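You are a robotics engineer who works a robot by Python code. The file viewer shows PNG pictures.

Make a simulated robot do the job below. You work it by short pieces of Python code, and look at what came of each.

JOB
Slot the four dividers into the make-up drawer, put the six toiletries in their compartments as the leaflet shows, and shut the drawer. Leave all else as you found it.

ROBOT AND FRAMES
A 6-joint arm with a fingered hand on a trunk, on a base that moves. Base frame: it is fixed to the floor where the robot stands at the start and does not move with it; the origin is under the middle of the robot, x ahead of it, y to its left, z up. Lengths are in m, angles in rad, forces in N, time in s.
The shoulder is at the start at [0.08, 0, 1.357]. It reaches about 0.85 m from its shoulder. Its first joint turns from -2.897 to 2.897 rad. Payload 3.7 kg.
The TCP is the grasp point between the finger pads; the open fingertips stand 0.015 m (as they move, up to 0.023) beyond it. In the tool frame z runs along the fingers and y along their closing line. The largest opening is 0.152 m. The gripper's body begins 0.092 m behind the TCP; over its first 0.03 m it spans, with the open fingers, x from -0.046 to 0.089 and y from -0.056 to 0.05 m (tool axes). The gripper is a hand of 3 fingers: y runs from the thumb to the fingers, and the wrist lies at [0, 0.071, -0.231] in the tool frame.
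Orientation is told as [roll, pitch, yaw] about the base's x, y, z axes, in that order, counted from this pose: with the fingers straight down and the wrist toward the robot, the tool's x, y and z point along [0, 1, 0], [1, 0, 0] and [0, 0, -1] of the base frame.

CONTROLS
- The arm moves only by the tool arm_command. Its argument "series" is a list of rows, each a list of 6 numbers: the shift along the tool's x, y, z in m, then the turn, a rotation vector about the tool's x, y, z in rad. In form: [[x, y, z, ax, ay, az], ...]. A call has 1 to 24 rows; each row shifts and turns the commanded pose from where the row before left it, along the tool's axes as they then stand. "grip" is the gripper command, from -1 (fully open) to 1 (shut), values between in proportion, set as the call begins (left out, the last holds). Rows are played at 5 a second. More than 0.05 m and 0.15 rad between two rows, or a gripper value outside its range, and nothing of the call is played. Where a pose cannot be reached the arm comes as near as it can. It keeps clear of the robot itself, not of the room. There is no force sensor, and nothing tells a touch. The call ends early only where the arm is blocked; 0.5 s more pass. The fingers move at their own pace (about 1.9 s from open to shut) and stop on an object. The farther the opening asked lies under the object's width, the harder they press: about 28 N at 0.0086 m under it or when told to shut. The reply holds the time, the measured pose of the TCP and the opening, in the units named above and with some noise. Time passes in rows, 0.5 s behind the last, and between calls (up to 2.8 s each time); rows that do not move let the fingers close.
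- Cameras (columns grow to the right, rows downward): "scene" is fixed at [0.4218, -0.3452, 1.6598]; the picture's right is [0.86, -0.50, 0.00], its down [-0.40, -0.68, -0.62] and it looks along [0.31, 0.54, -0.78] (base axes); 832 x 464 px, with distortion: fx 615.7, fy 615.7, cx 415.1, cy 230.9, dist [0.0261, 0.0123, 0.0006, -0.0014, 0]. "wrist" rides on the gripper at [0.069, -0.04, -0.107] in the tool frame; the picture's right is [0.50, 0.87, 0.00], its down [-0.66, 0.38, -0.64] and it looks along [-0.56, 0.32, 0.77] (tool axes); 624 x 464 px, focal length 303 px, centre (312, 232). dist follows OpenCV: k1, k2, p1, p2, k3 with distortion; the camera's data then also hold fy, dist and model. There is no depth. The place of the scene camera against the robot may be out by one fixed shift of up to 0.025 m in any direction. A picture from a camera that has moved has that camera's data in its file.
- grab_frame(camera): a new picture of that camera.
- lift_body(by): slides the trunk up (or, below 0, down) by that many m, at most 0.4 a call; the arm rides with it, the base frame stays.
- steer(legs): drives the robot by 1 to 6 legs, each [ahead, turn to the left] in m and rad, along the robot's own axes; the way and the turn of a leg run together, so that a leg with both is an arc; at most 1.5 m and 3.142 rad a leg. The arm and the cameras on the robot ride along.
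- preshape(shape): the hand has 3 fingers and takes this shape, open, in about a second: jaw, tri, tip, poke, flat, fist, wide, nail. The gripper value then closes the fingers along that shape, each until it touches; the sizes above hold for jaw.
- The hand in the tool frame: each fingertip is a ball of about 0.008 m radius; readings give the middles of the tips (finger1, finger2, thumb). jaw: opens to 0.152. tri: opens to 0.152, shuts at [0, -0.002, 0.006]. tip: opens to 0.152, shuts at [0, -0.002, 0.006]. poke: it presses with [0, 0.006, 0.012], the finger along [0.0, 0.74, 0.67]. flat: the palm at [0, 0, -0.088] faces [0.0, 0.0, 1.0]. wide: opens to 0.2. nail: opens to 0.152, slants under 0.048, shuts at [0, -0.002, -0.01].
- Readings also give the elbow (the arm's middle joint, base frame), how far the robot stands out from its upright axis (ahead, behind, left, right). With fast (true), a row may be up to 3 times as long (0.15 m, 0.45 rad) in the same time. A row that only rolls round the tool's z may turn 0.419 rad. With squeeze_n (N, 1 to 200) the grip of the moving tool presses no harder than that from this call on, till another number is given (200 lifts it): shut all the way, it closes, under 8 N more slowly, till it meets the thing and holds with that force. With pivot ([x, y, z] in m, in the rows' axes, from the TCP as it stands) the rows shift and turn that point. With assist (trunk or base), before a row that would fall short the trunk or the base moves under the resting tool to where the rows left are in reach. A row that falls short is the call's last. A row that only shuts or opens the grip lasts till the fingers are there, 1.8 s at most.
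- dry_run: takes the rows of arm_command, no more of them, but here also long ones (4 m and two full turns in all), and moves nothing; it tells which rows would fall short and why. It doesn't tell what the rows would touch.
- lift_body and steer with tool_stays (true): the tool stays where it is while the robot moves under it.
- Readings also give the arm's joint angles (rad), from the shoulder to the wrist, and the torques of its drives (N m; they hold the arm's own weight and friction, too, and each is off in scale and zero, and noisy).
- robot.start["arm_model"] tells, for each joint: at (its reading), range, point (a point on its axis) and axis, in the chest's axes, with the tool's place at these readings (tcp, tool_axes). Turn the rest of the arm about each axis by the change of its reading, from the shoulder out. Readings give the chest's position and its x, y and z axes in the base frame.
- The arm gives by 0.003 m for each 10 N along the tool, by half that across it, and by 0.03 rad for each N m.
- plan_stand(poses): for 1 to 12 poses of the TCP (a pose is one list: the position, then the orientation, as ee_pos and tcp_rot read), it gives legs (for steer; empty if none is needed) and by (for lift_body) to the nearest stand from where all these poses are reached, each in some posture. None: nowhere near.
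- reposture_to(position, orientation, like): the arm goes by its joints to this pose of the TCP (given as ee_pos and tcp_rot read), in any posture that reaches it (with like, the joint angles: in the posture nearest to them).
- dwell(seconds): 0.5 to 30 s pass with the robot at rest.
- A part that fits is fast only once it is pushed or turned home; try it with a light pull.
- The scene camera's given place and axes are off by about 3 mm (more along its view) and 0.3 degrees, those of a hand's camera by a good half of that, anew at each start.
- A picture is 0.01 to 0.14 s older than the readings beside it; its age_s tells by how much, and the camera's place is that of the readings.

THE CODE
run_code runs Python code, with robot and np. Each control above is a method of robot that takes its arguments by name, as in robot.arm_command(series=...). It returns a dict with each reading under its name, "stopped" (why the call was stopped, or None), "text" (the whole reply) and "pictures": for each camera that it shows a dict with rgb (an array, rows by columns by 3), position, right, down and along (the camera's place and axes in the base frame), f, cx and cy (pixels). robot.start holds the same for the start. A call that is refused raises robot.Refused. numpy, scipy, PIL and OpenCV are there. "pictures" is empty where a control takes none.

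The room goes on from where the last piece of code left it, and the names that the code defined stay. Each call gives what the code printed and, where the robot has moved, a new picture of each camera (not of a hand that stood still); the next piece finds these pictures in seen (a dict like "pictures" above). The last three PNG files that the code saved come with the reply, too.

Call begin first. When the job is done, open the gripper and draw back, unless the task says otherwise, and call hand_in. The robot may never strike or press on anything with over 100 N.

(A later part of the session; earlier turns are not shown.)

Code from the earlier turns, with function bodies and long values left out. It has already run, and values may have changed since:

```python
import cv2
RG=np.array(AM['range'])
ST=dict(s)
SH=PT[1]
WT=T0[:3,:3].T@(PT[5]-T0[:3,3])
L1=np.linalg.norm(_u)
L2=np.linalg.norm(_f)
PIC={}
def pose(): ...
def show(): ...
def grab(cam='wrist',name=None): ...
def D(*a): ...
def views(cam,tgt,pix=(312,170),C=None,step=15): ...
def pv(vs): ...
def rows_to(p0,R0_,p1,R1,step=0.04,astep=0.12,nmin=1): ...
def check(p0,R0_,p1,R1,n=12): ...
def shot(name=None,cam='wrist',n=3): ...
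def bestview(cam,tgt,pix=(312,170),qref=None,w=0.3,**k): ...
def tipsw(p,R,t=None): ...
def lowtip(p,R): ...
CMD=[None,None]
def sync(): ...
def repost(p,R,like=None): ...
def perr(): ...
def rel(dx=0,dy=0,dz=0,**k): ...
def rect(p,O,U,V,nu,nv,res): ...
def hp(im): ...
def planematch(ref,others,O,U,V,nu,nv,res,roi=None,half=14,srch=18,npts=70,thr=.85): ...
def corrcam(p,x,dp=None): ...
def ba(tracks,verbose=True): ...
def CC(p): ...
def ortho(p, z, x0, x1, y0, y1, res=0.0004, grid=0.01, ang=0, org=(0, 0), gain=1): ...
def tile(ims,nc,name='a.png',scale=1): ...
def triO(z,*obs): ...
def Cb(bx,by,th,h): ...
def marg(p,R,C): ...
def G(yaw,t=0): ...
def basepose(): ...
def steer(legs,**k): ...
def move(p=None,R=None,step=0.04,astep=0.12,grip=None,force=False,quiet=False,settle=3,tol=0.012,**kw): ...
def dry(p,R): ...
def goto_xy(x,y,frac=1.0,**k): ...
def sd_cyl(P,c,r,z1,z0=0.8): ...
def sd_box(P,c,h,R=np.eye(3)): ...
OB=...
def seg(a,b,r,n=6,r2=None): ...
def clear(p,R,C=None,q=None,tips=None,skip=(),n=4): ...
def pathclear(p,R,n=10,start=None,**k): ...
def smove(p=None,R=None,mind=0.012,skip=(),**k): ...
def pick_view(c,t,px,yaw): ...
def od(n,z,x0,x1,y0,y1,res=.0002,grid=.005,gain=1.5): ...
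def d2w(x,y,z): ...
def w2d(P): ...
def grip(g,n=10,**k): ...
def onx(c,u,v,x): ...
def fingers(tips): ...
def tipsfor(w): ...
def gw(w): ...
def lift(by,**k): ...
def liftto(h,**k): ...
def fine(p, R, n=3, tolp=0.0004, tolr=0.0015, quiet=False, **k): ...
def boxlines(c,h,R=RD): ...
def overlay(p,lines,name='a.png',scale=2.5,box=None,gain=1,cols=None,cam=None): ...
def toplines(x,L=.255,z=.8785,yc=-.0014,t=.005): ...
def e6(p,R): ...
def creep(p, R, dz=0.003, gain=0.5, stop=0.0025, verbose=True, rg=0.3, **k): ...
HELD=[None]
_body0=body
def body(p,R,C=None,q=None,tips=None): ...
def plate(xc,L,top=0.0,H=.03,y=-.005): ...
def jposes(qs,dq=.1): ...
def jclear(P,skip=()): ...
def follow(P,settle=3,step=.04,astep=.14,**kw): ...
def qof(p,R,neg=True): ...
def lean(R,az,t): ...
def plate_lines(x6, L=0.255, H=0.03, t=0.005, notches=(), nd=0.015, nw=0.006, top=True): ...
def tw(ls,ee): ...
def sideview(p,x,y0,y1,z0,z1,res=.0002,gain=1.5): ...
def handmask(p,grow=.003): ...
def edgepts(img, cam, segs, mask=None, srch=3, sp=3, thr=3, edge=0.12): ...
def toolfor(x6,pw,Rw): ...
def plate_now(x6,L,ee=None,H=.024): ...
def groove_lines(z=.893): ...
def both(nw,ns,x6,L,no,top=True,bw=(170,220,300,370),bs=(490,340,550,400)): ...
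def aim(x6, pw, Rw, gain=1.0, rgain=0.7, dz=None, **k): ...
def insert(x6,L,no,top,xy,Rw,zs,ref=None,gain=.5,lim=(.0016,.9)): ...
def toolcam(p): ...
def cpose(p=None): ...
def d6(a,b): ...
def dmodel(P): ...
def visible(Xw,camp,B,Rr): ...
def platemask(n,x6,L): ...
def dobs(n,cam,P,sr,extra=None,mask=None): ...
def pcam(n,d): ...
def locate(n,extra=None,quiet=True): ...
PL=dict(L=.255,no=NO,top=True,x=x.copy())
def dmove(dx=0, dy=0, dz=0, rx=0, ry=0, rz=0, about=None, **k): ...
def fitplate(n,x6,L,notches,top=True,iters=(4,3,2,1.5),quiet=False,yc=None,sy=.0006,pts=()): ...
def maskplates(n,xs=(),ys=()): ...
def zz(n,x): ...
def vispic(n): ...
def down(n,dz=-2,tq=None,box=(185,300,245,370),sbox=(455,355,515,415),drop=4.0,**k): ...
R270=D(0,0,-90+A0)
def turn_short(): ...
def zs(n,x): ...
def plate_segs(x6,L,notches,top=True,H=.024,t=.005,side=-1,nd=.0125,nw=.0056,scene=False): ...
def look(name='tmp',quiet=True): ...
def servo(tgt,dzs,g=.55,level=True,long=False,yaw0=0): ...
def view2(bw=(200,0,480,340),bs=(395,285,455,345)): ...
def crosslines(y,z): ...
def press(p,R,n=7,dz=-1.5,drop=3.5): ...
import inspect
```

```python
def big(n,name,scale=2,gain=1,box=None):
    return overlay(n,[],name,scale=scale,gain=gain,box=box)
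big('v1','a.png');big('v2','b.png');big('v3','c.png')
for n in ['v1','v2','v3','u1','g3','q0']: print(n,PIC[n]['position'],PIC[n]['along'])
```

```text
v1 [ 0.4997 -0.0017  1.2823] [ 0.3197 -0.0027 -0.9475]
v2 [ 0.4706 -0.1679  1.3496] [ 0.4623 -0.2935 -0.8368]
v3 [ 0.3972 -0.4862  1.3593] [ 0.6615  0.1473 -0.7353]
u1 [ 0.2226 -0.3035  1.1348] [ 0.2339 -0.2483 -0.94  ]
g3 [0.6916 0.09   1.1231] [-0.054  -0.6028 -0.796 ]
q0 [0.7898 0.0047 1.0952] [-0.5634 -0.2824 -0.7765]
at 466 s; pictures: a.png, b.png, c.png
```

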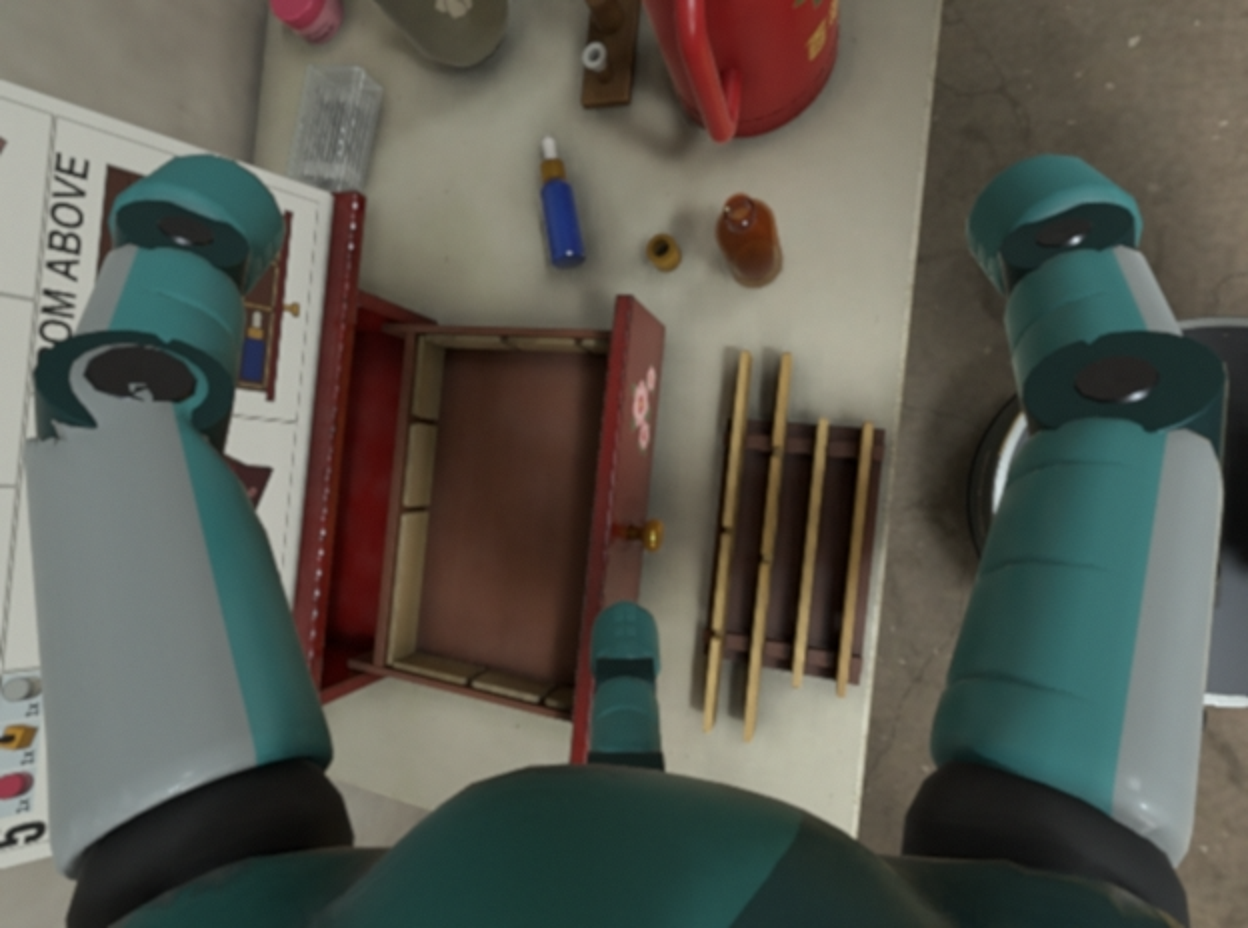

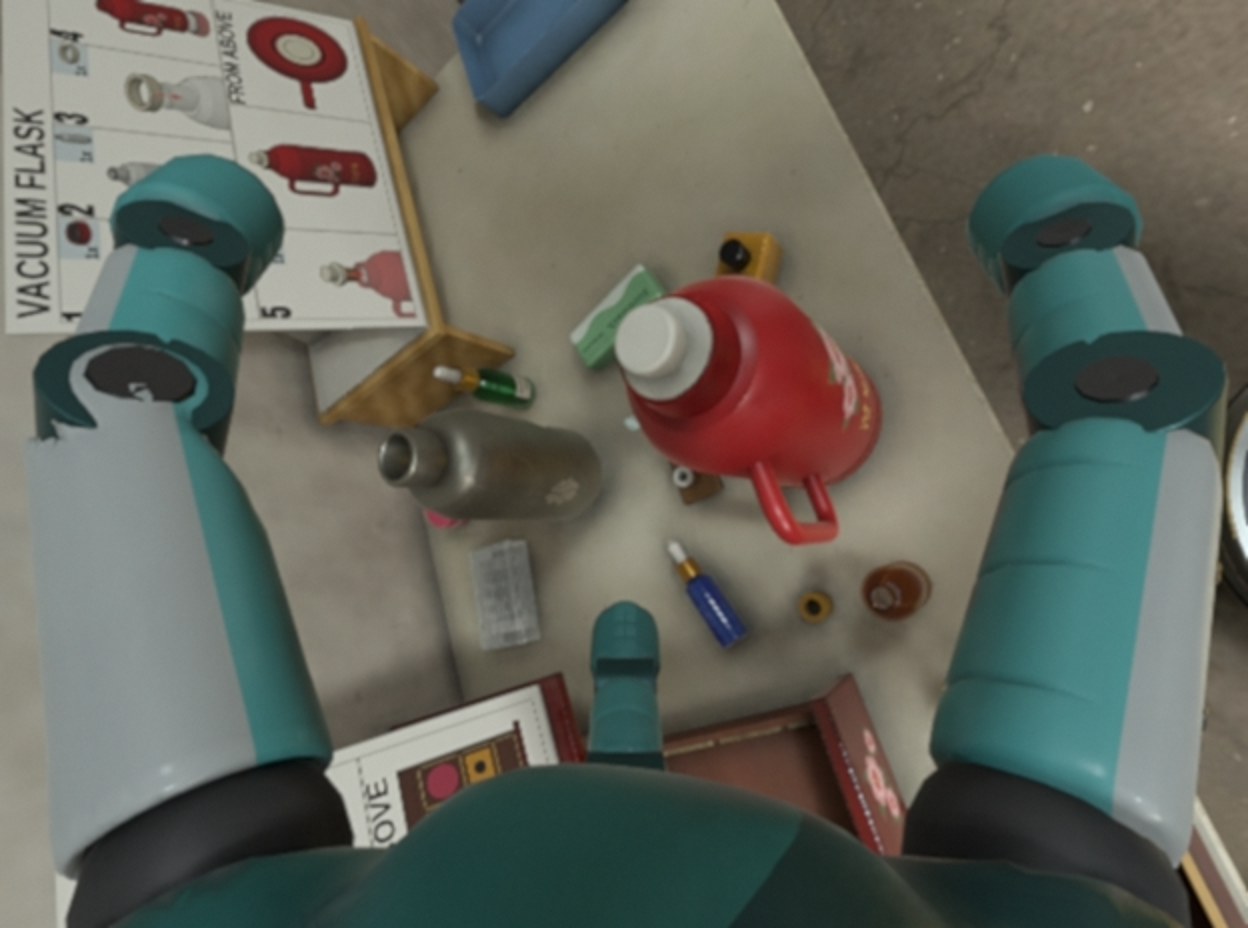

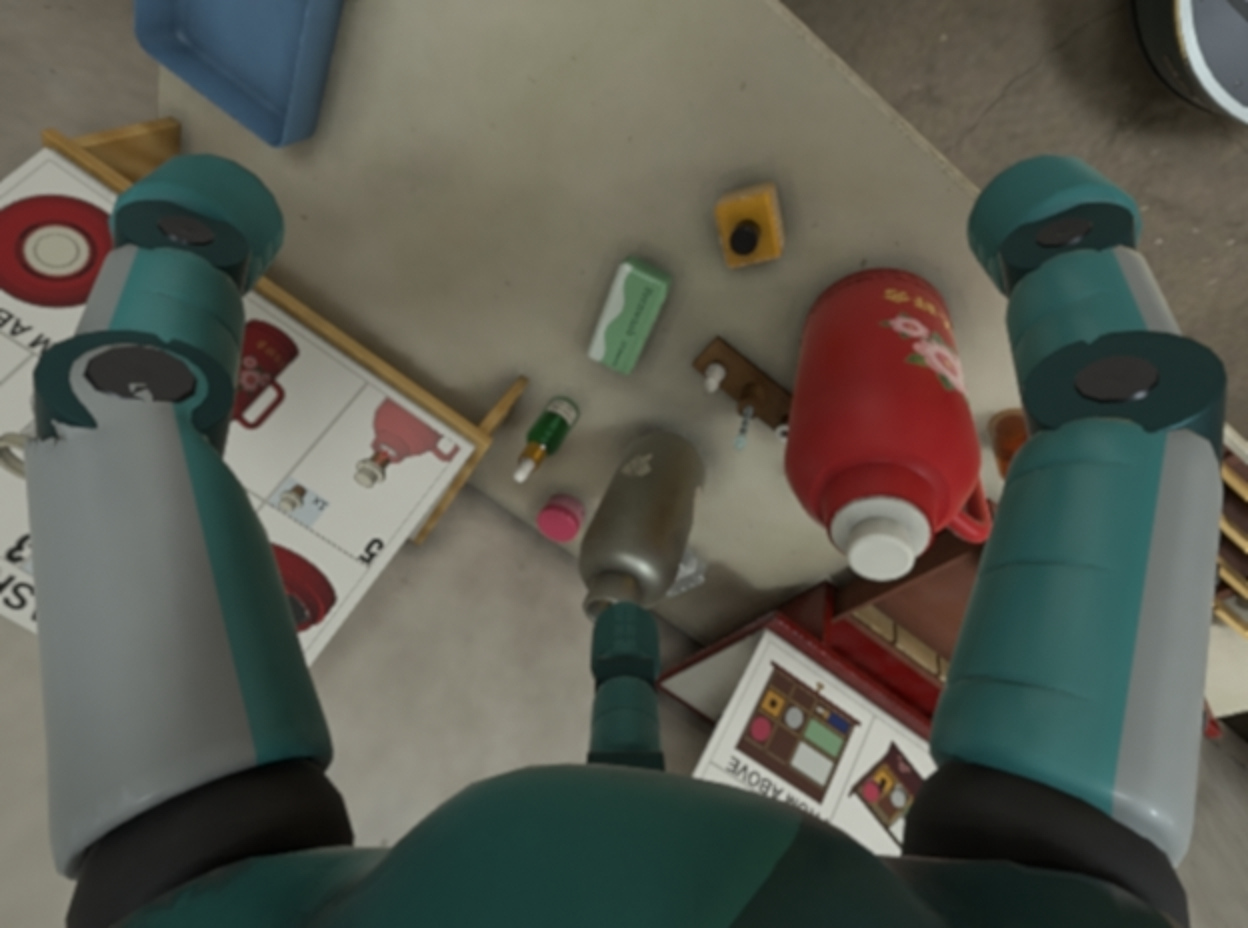

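```python
print(SH,L1,L2,WT,RG)
print(ST.keys());show()
print({k:v for k,v in ST.items() if k not in('text','pictures')})
big('s0','a.png',scale=4,box=(440,0,832,380))
```

```text
[ 0.08   -0.0002  0.0001] 0.3430637695822746 0.2640288999333217 [-0.      0.0707 -0.2306] [[-2.8623  2.8623]
 [-1.1519  2.1642]
 [ 0.      0.    ]
 [ 0.0349  2.5656]
 [-2.8623  2.8623]
 [-2.0071  0.9599]
 [-3.002   3.002 ]]
dict_keys(['stopped', 'text', 'time_s', 'ee_pos', 'tcp_rot', 'gripper_width', 'shape', 'fingertips', 'joint angles', 'joint torques', 'elbow', 'trunk travel left (down, up)', 'robot x, y, heading', 'stands out', 'chest position', 'chest axes', 'pictures', 'arm_model', 'taken', "joints allow a turn about the tool's z of", 'out of reach, approached as far as the arm can'])
t 465.6 ee [0.7146, -0.02, 0.9558] rpy deg [ -0.34   0.11 -92.19] w 0.0602 q [0.164, 0.464, 0.0, 1.356, 0.602, -1.457, 2.128] chest [0.2504, -0.3413, 1.4446] base [0.247, -0.3429, 0.642]
{'stopped': None, 'time_s': 465.6, 'ee_pos': [0.7146, -0.02, 0.9558], 'tcp_rot': [-0.006, 0.002, -1.609], 'gripper_width': 0.0602, 'shape': 'jaw', 'fingertips': [[0.0328, 0.0189, 0.0061], [-0.0329, 0.0186, 0.0061], [0.0006, -0.0377, 0.0055]], 'joint angles': [0.164, 0.464, 0.0, 1.356, 0.602, -1.457, 2.128], 'joint torques': [1.13, 13.69, -1.15, 4.77, 0.38, 0.52, 0.05], 'elbow': [0.4779, -0.2124, 1.1538], 'trunk travel left (down, up)': [-0.805, 0.035], 'robot x, y, heading': [0.247, -0.3429, 0.642], 'stands out': [0.674, 0.268, 0.304, 0.304], 'chest position': [0.2504, -0.3413, 1.4446], 'chest axes': [[0.8029, 0.5961, 0.0], [-0.5961, 0.8029, 0.0], [0.0, 0.0, 1.0]], 'arm_model': {'at': [-0.70703, 1.35542, 0.0, 0.03997, 0.46164, -1.92597, 0.75067], 'range': [[-2.86234, 2.86234], [-1.15192, 2.16421], [0.0, 0.0], [0.03491, 2.56563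], [-2.86234, 2.86234], [-2.00713, 0.95993], [-3.00197, 3.00197]], 'point': [[0.08, -0.0002, 0.0983], [0.08, -0.0002, 0.0001], [0.156, 0.0648, -0.0218], [0.3391, 0.2213, -0.0386], [0.3972, 0.2709, -0.0877], [0.5304, 0.3847, -0.1187], [0.4854, 0.3847, -0.1724]], 'axis': [[0.0, 0.0001, -1.0], [0.6496, -0.7603, -0.0001], [0.0, 0.0, 0.0], [0.6496, -0.7603, -0.0001], [0.7486, 0.6397, -0.1744], [0.5226, -0.7311, -0.4386], [-0.6429, 0.0, -0.766]], 'slides': [False, False, False, False, False, False, False], 'tcp': [0.4597, 0.3847, -0.3493], 'tool_axes': [[-0.0001, 1.0, 0.0], [1.0, 0.0001, -0.0001], [-0.0001, 0.0, -1.0]]}, 'taken': '', "joints allow a turn about the tool's z of": [0.698, -1.745], 'out of reach, approached as far as the arm can': 'row 1'}
at 466 s; pictures: a.png
```

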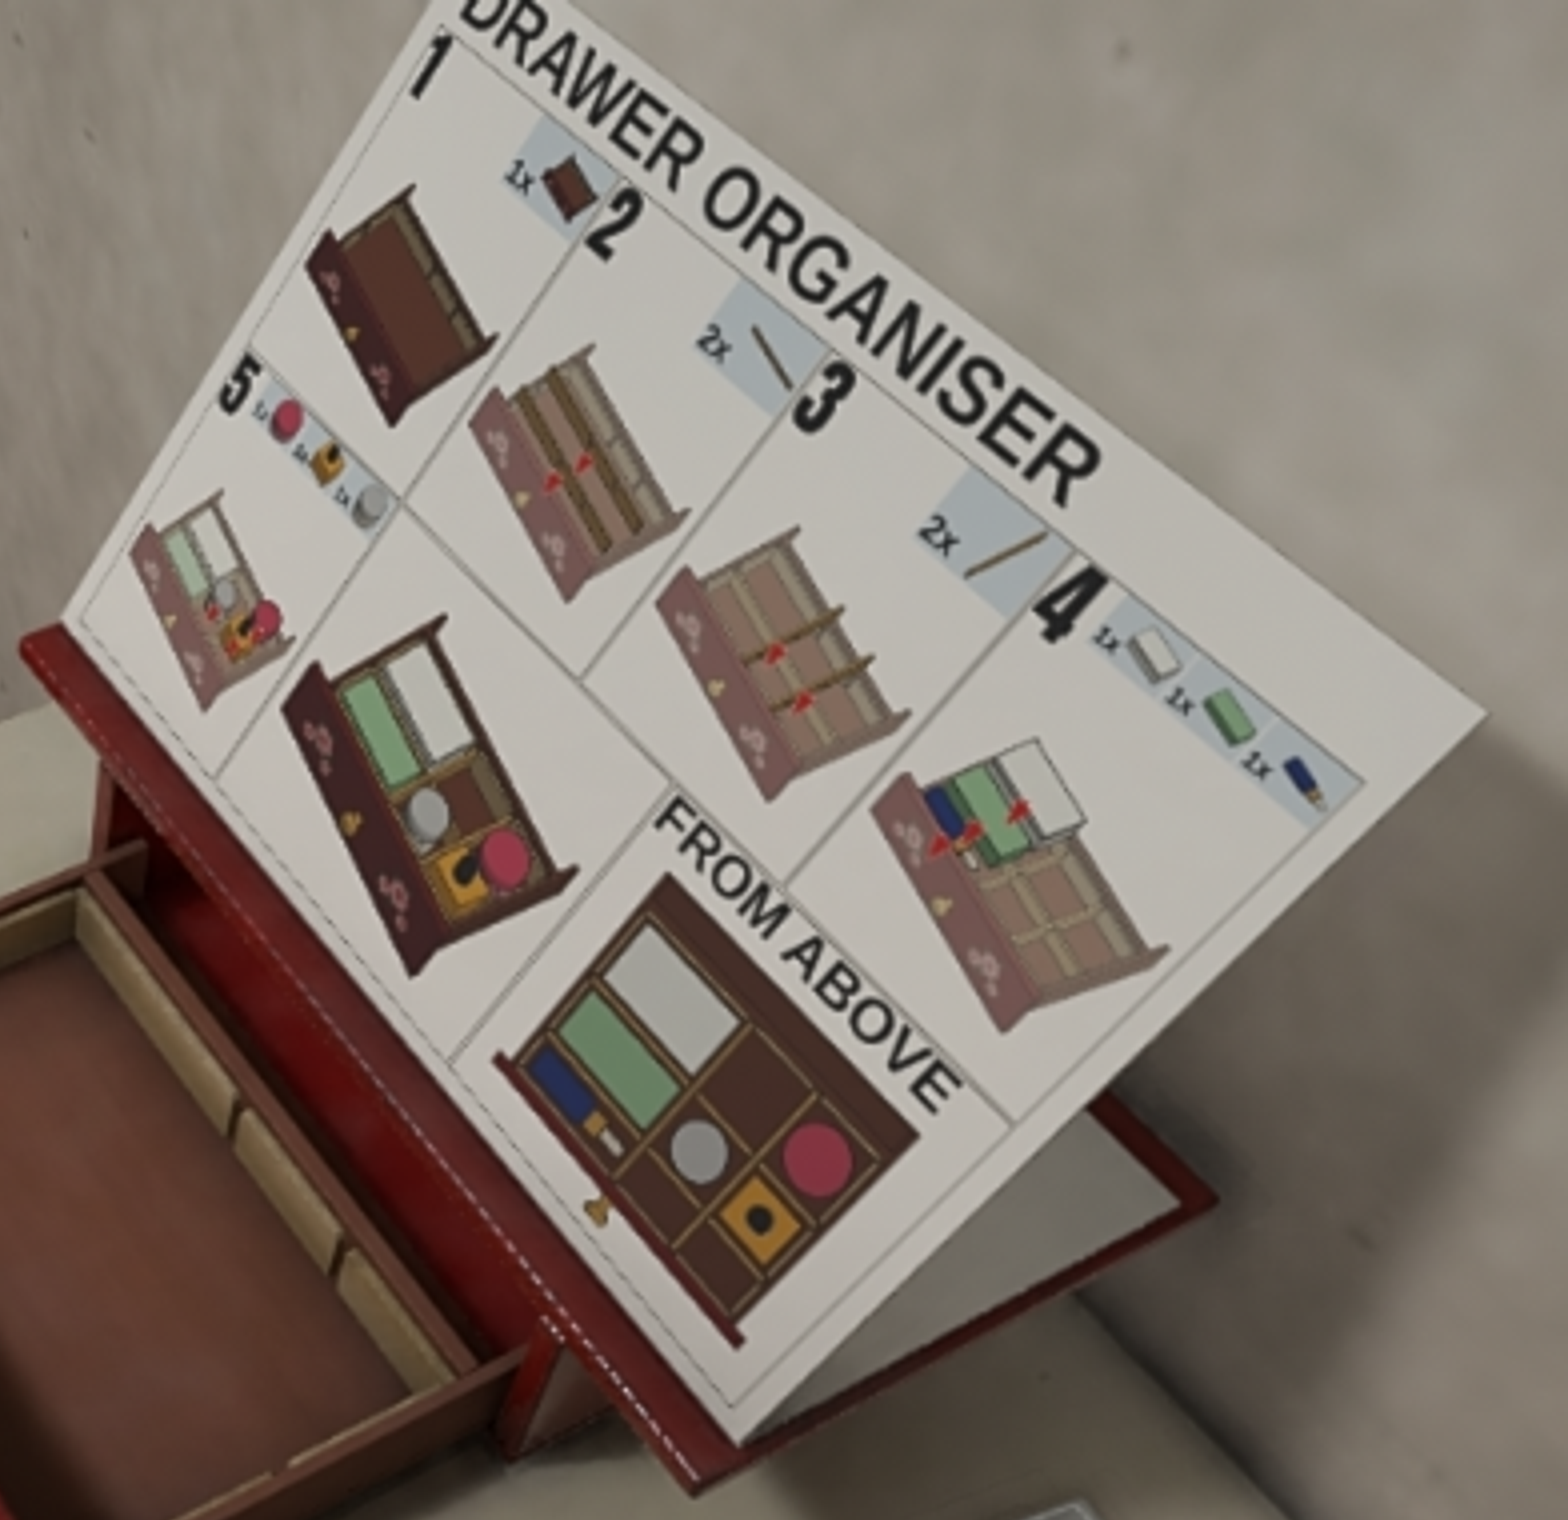

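```python
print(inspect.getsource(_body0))
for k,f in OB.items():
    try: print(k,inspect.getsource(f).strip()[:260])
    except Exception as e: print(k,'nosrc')
big('u1','a.png',gain=1.4);big('w1','b.png',gain=1.3);big('q0','c.png',gain=1.2)
print(PIC['w1']['position'],PIC['w1']['along'])
```

```text
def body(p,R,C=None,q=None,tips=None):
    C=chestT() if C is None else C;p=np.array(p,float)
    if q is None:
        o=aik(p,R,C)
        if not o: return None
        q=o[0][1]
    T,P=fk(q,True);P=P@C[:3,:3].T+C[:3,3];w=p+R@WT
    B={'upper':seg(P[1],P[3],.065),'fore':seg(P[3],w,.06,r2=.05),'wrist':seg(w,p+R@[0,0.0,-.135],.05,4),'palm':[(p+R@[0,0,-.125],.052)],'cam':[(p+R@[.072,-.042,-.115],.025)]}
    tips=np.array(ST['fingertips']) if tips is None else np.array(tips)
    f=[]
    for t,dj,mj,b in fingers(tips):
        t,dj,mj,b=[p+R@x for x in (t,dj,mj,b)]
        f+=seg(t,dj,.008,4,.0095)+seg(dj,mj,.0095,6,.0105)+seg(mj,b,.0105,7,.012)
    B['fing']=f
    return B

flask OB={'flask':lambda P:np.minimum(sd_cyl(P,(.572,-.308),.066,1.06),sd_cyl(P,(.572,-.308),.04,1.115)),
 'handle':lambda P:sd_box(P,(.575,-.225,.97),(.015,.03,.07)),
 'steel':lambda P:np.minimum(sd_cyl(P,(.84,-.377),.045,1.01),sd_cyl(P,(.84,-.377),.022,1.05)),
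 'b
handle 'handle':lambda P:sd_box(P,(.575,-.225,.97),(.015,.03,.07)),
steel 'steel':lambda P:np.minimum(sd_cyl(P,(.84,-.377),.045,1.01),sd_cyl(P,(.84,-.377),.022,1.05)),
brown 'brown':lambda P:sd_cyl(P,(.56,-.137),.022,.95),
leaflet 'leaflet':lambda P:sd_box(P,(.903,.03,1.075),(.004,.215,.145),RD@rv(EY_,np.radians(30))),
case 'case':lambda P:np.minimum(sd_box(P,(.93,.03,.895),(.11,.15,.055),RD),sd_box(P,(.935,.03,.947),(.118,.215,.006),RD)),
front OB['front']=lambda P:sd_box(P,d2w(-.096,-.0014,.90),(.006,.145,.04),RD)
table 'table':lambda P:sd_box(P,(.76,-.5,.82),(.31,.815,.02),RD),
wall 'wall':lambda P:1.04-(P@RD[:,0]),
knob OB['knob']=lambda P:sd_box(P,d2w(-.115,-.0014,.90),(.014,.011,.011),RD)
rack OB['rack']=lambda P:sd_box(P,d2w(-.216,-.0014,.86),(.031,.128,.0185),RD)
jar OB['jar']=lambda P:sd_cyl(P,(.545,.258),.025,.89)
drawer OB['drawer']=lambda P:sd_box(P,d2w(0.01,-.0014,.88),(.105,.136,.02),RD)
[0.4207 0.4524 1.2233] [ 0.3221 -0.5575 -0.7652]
at 466 s; pictures: a.png, b.png, c.png
```

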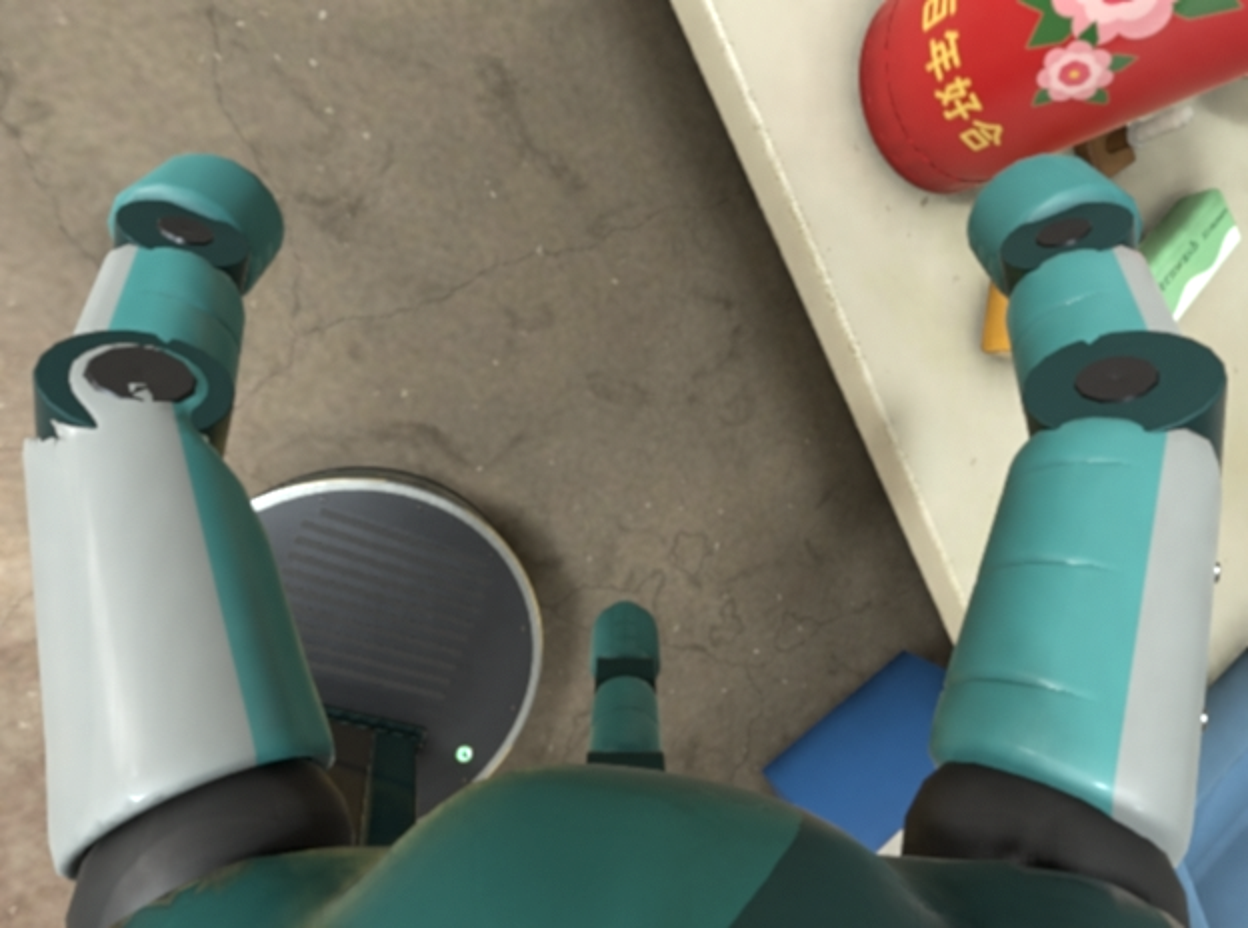

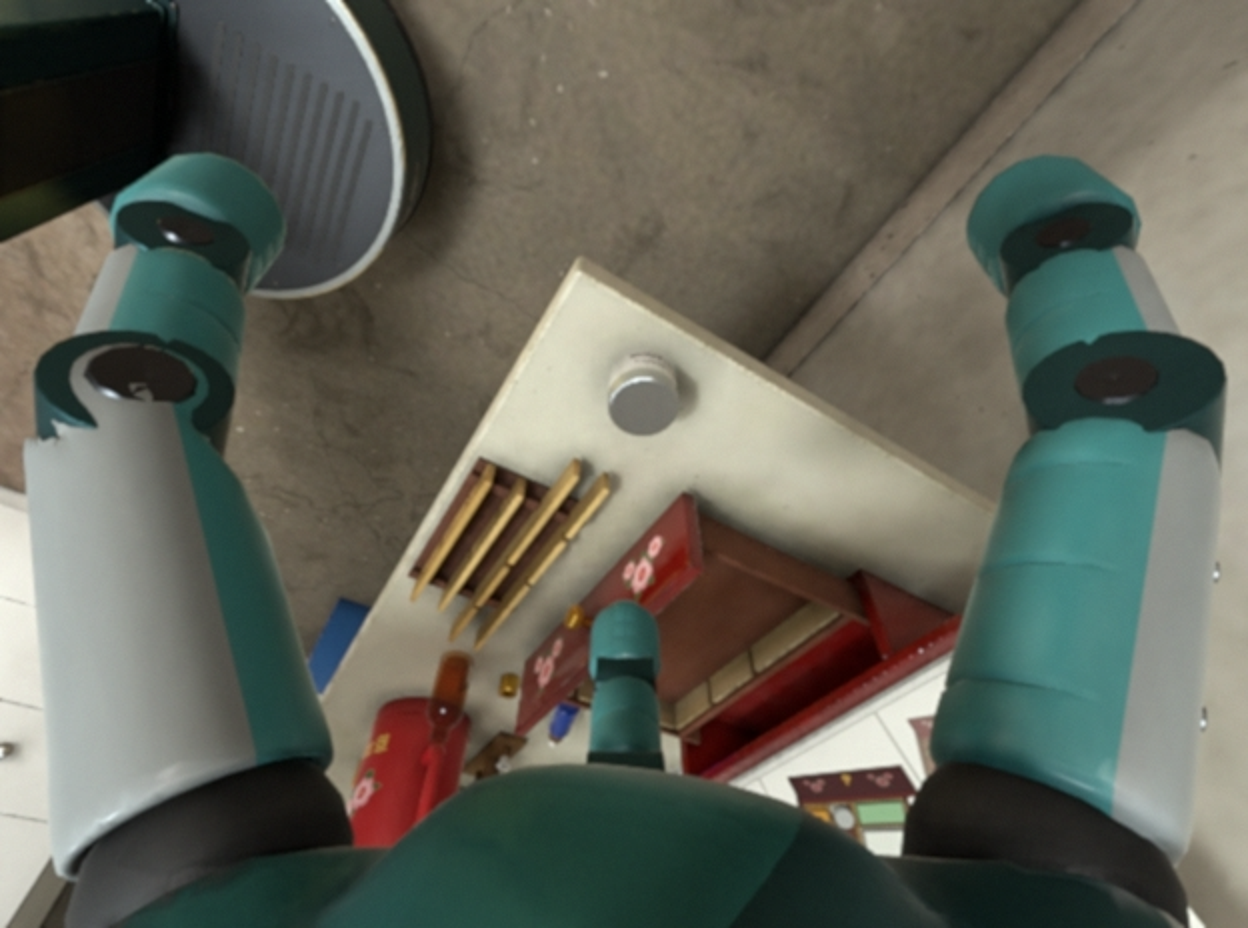

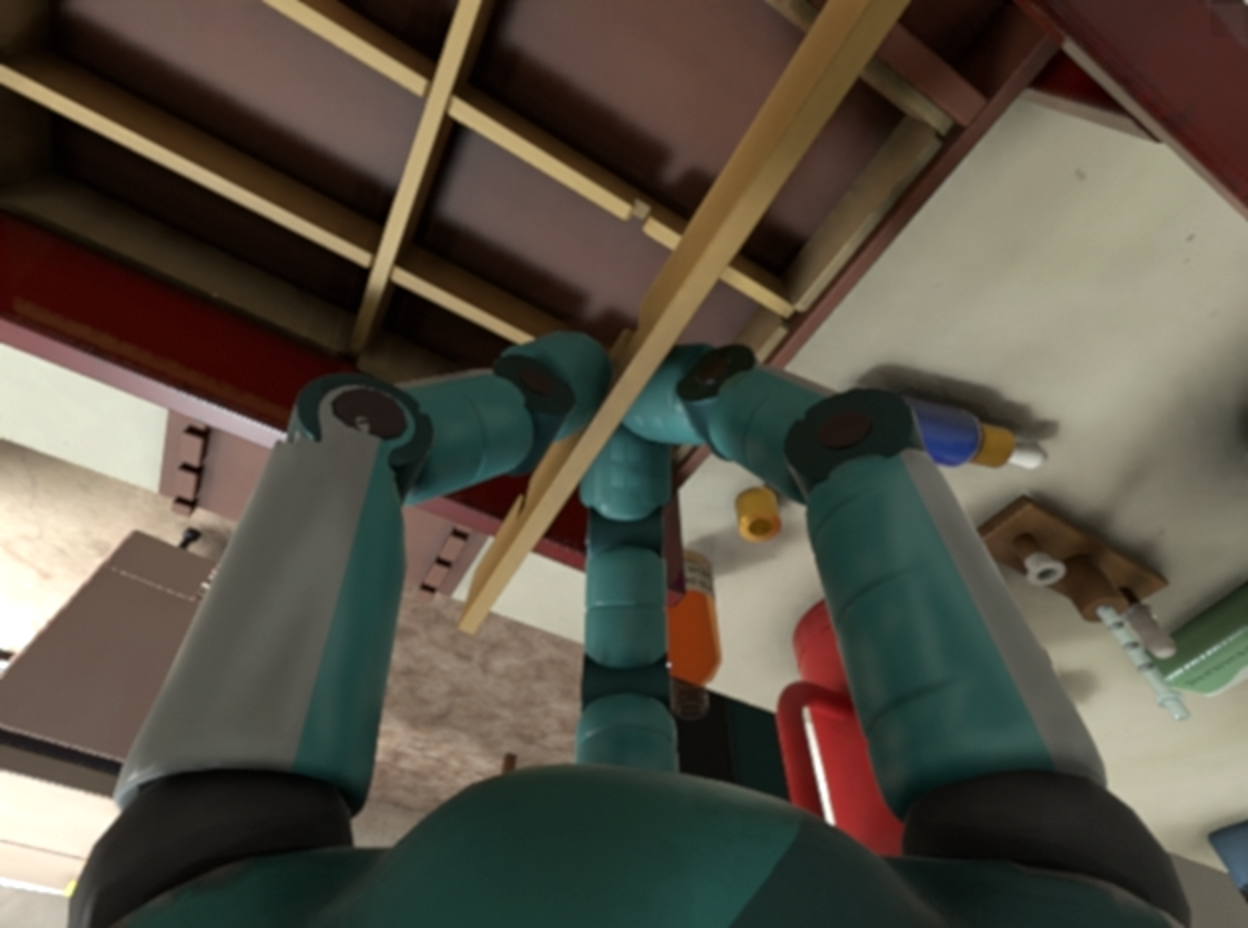

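```python
for w in (0,.02,.04,.06,.08,.1,.12,.15):
    t,dj,mj,b=fingers(tipsfor(w))[2];print(w,[np.round(np.array(x)[1:]*1000).tolist() for x in (t,dj,mj,b)])
ims=[ortho(n,.875,.84,1.04,-.44,-.18,res=.0005,grid=.02,gain=1.2) for n in ('s0','v1','v2','v3')]
tile(ims,2,'a.png',1.3)
ims=[ortho(n,.875,.5,.76,-.56,-.28,res=.0005,grid=.02,gain=1.2) for n in ('v2','v3','g3','u1')]
tile(ims,2,'b.png',1.2)
```

```text
0 [[-8.0, 6.0], [-21.0, -14.0], [-47.0, -41.0], [-37.0, -92.0]]
0.02 [[-18.0, 6.0], [-28.0, -15.0], [-50.0, -43.0], [-37.0, -92.0]]
0.04 [[-28.0, 6.0], [-36.0, -15.0], [-52.0, -44.0], [-37.0, -92.0]]
0.06 [[-38.0, 6.0], [-44.0, -16.0], [-55.0, -45.0], [-37.0, -92.0]]
0.08 [[-48.0, 6.0], [-51.0, -16.0], [-58.0, -46.0], [-37.0, -92.0]]
0.1 [[-58.0, 6.0], [-59.0, -17.0], [-61.0, -47.0], [-37.0, -92.0]]
0.12 [[-68.0, 6.0], [-67.0, -17.0], [-63.0, -48.0], [-37.0, -92.0]]
0.15 [[-83.0, 6.0], [-78.0, -18.0], [-67.0, -50.0], [-37.0, -92.0]]
at 466 s; pictures: a.png, b.png
```

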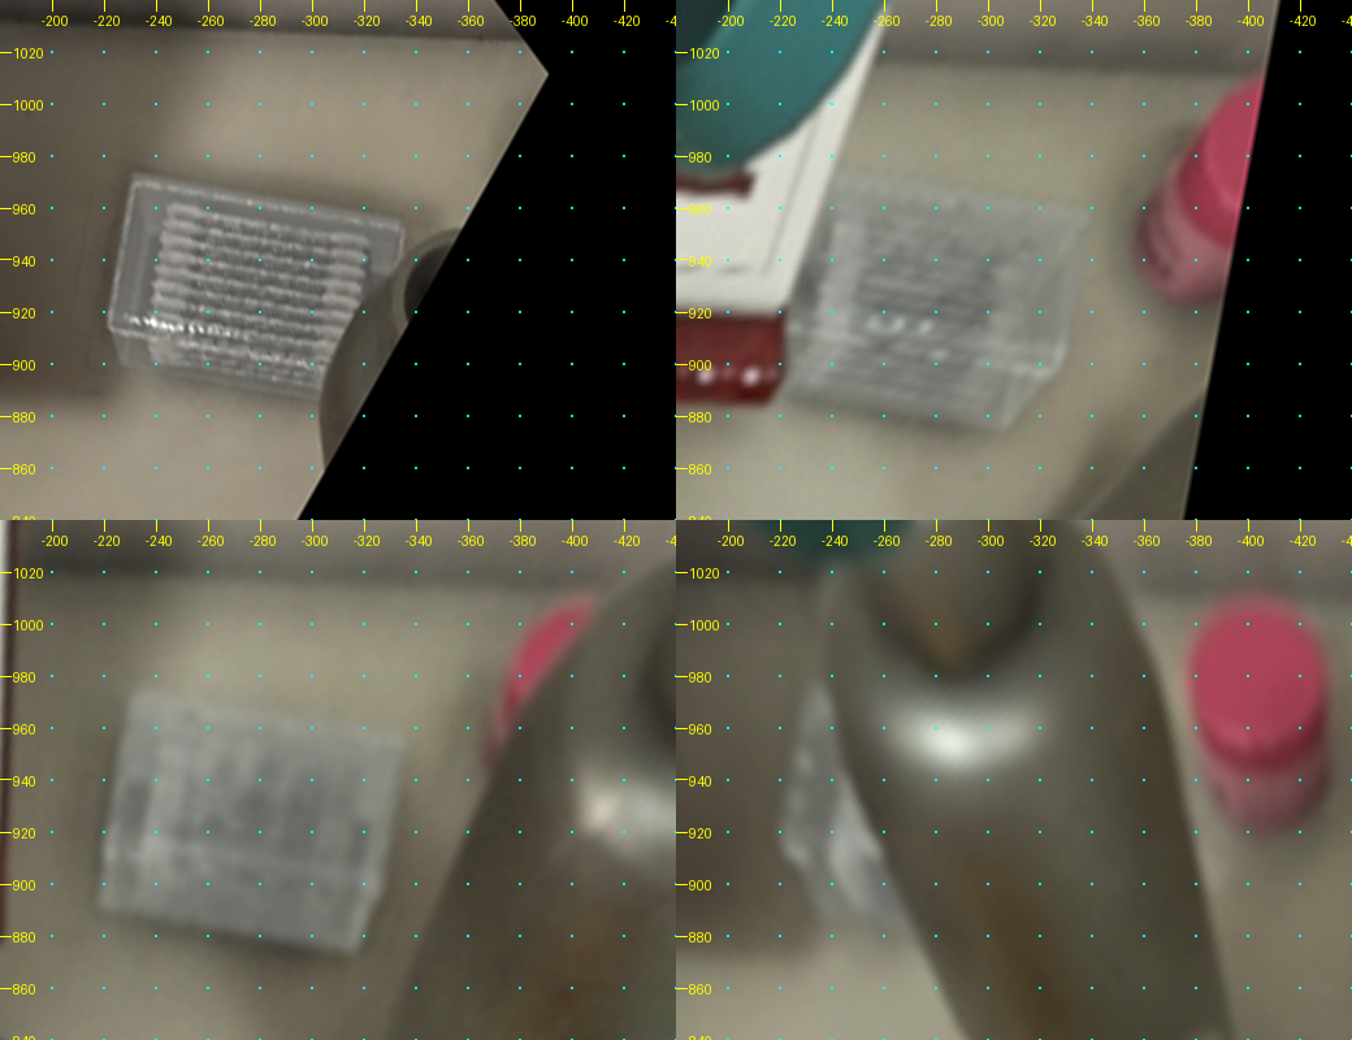

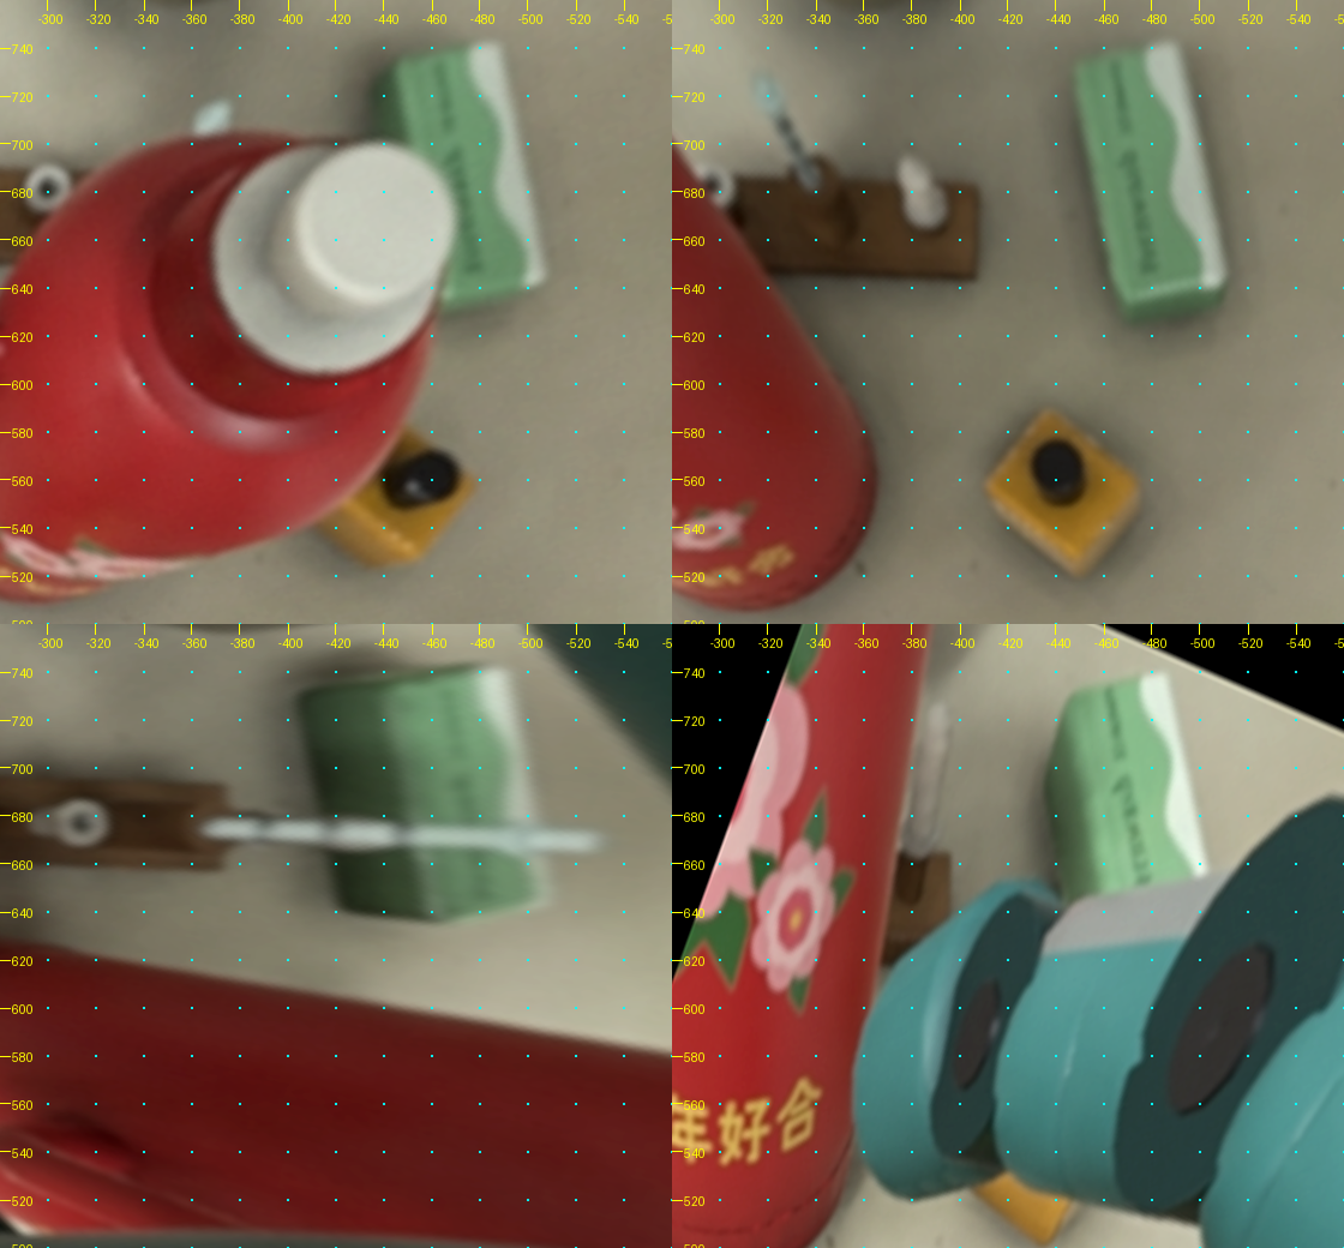

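```python
for n in PIC:
    if PIC[n]['rgb'].shape[1]<700: print(n,np.round(PIC[n]['position'],2),np.round(PIC[n]['along'],2),end=' | ')
def tl(x,z): return [(d2w(x,-.23,z),d2w(x,.22,z))]
ims=[]
for n in ['s0','v1','w1','v3','d1','d2']:
    im=overlay(n,tl(.095,.955)+tl(.095,.943),None,scale=1.5,gain=1.3)
    ims.append(cv2.resize(im,(936,696)) if im.shape[1]==936 else im[:696,312:1248])
tile(ims,2,'a.png')
```

```text
w1 [0.42 0.45 1.22] [ 0.32 -0.56 -0.77] | v1 [ 0.5  -0.    1.28] [ 0.32 -0.   -0.95] | v2 [ 0.47 -0.17  1.35] [ 0.46 -0.29 -0.84] | v3 [ 0.4  -0.49  1.36] [ 0.66  0.15 -0.74] | d1 [0.55 0.04 1.18] [ 0.39  0.13 -0.91] | r1 [0.37 0.04 1.05] [ 0.46  0.25 -0.85] | r2 [0.47 0.04 1.12] [ 0.12  0.19 -0.97] | d2 [ 0.58 -0.06  1.16] [ 0.36  0.49 -0.79] | d3 [0.56 0.16 1.17] [ 0.35 -0.26 -0.9 ] | l1 [0.54 0.1  1.22] [ 0.77  0.02 -0.64] | l2 [ 0.55 -0.05  1.25] [ 0.67  0.4  -0.62] | e0 [0.48 0.1  1.25] [ 0.45 -0.21 -0.87] | e1 [0.55 0.04 1.18] [ 0.34 -0.01 -0.94] | e2 [0.56 0.13 1.22] [ 0.61 -0.32 -0.72] | e3 [0.45 0.06 1.13] [ 0.17 -0.07 -0.98] | f1 [ 0.42 -0.    1.15] [-0.41 -0.36 -0.84] | f2 [0.42 0.1  1.15] [-0.47  0.08 -0.88] | u1 [ 0.22 -0.3   1.13] [ 0.23 -0.25 -0.94] | g0 [0.45 0.08 1.25] [ 0.1  -0.31 -0.95] | g1 [0.66 0.03 1.15] [ 0.02 -0.03 -1.  ] | g3 [0.69 0.09 1.12] [-0.05 -0.6  -0.8 ] | h0 [0.56 0.1  1.14] [ 0.01 -0.37 -0.93] | h1 [0.53 0.13 1.02] [ 0.31 -0.56 -0.77] | h2 [0.53 0.13 1.  ] [ 0.3  -0.56 -0.77] | h3 [0.53 0.13 0.98] [ 0.31 -0.57 -0.76] | h4 [0.53 0.13 0.98] [ 0.31 -0.57 -0.76] | h5 [0.53 0.13 1.01] [ 0.31 -0.57 -0.76] | h6 [ 0.71 -0.03  1.13] [-0.31  0.57 -0.76] | h7 [ 0.76 -0.05  1.03] [-0.28  0.59 -0.76] | tmp [0.79 0.   1.01] [-0.57 -0.26 -0.78] | h8 [ 0.76 -0.05  1.03] [-0.27  0.58 -0.77] | h9 [ 0.76 -0.05  1.03] [-0.27  0.58 -0.77] |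 h10 [ 0.76 -0.05  1.03] [-0.27  0.58 -0.77] | h11 [ 0.76 -0.05  0.99] [-0.27  0.59 -0.76] | i1 [ 0.73 -0.03  1.11] [-0.3   0.57 -0.76] | j0 [ 0.56 -0.04  1.01] [-0.31  0.57 -0.76] | j1 [ 0.57 -0.04  0.99] [-0.31  0.57 -0.76] | j2 [ 0.57 -0.04  0.98] [-0.31  0.57 -0.76] | j3 [ 0.57 -0.04  1.03] [-0.31  0.57 -0.76] | j4 [ 0.57 -0.04  1.03] [-0.31  0.57 -0.76] | k0 [ 0.57 -0.04  1.  ] [-0.31  0.57 -0.76] | k1 [ 0.57 -0.04  0.99] [-0.31  0.57 -0.76] | k2 [ 0.57 -0.04  0.98] [-0.31  0.57 -0.76] | k3 [ 0.57 -0.04  0.98] [-0.31  0.57 -0.76] | k4 [ 0.57 -0.04  0.99] [-0.3   0.57 -0.76] | k5 [ 0.71 -0.04  1.04] [-0.29  0.57 -0.77] | m0 [ 0.54 -0.03  1.01] [-0.31  0.57 -0.76] | m1 [ 0.54 -0.02  0.99] [-0.31  0.57 -0.76] | m2 [ 0.54 -0.03  0.98] [-0.31  0.57 -0.76] | m3 [ 0.54 -0.03  0.98] [-0.31  0.57 -0.76] | m4 [ 0.54 -0.02  1.03] [-0.31  0.57 -0.76] | n0 [0.79 0.07 1.09] [-0.57 -0.29 -0.77] | n1 [0.79 0.08 1.03] [-0.52 -0.31 -0.79] | p0 [ 0.51 -0.03  1.01] [-0.31  0.57 -0.76] | p1 [ 0.51 -0.02  0.98] [-0.31  0.57 -0.76] | p2 [ 0.51 -0.02  1.03] [-0.31  0.57 -0.76] | q0 [0.79 0.   1.1 ] [-0.56 -0.28 -0.78] | c4 [0.79 0.   1.03] [-0.57 -0.26 -0.78] | c5 [0.78 0.02 1.06] [-0.57 -0.3  -0.76] |
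at 466 s; pictures: none, as the robot has not moved
```

```python
tile(ims[:2],2,'a.png',.85);tile(ims[2:4],2,'b.png',.85);tile(ims[4:],2,'c.png',.85)
```

```text
at 466 s; pictures: a.png, b.png, c.png
```

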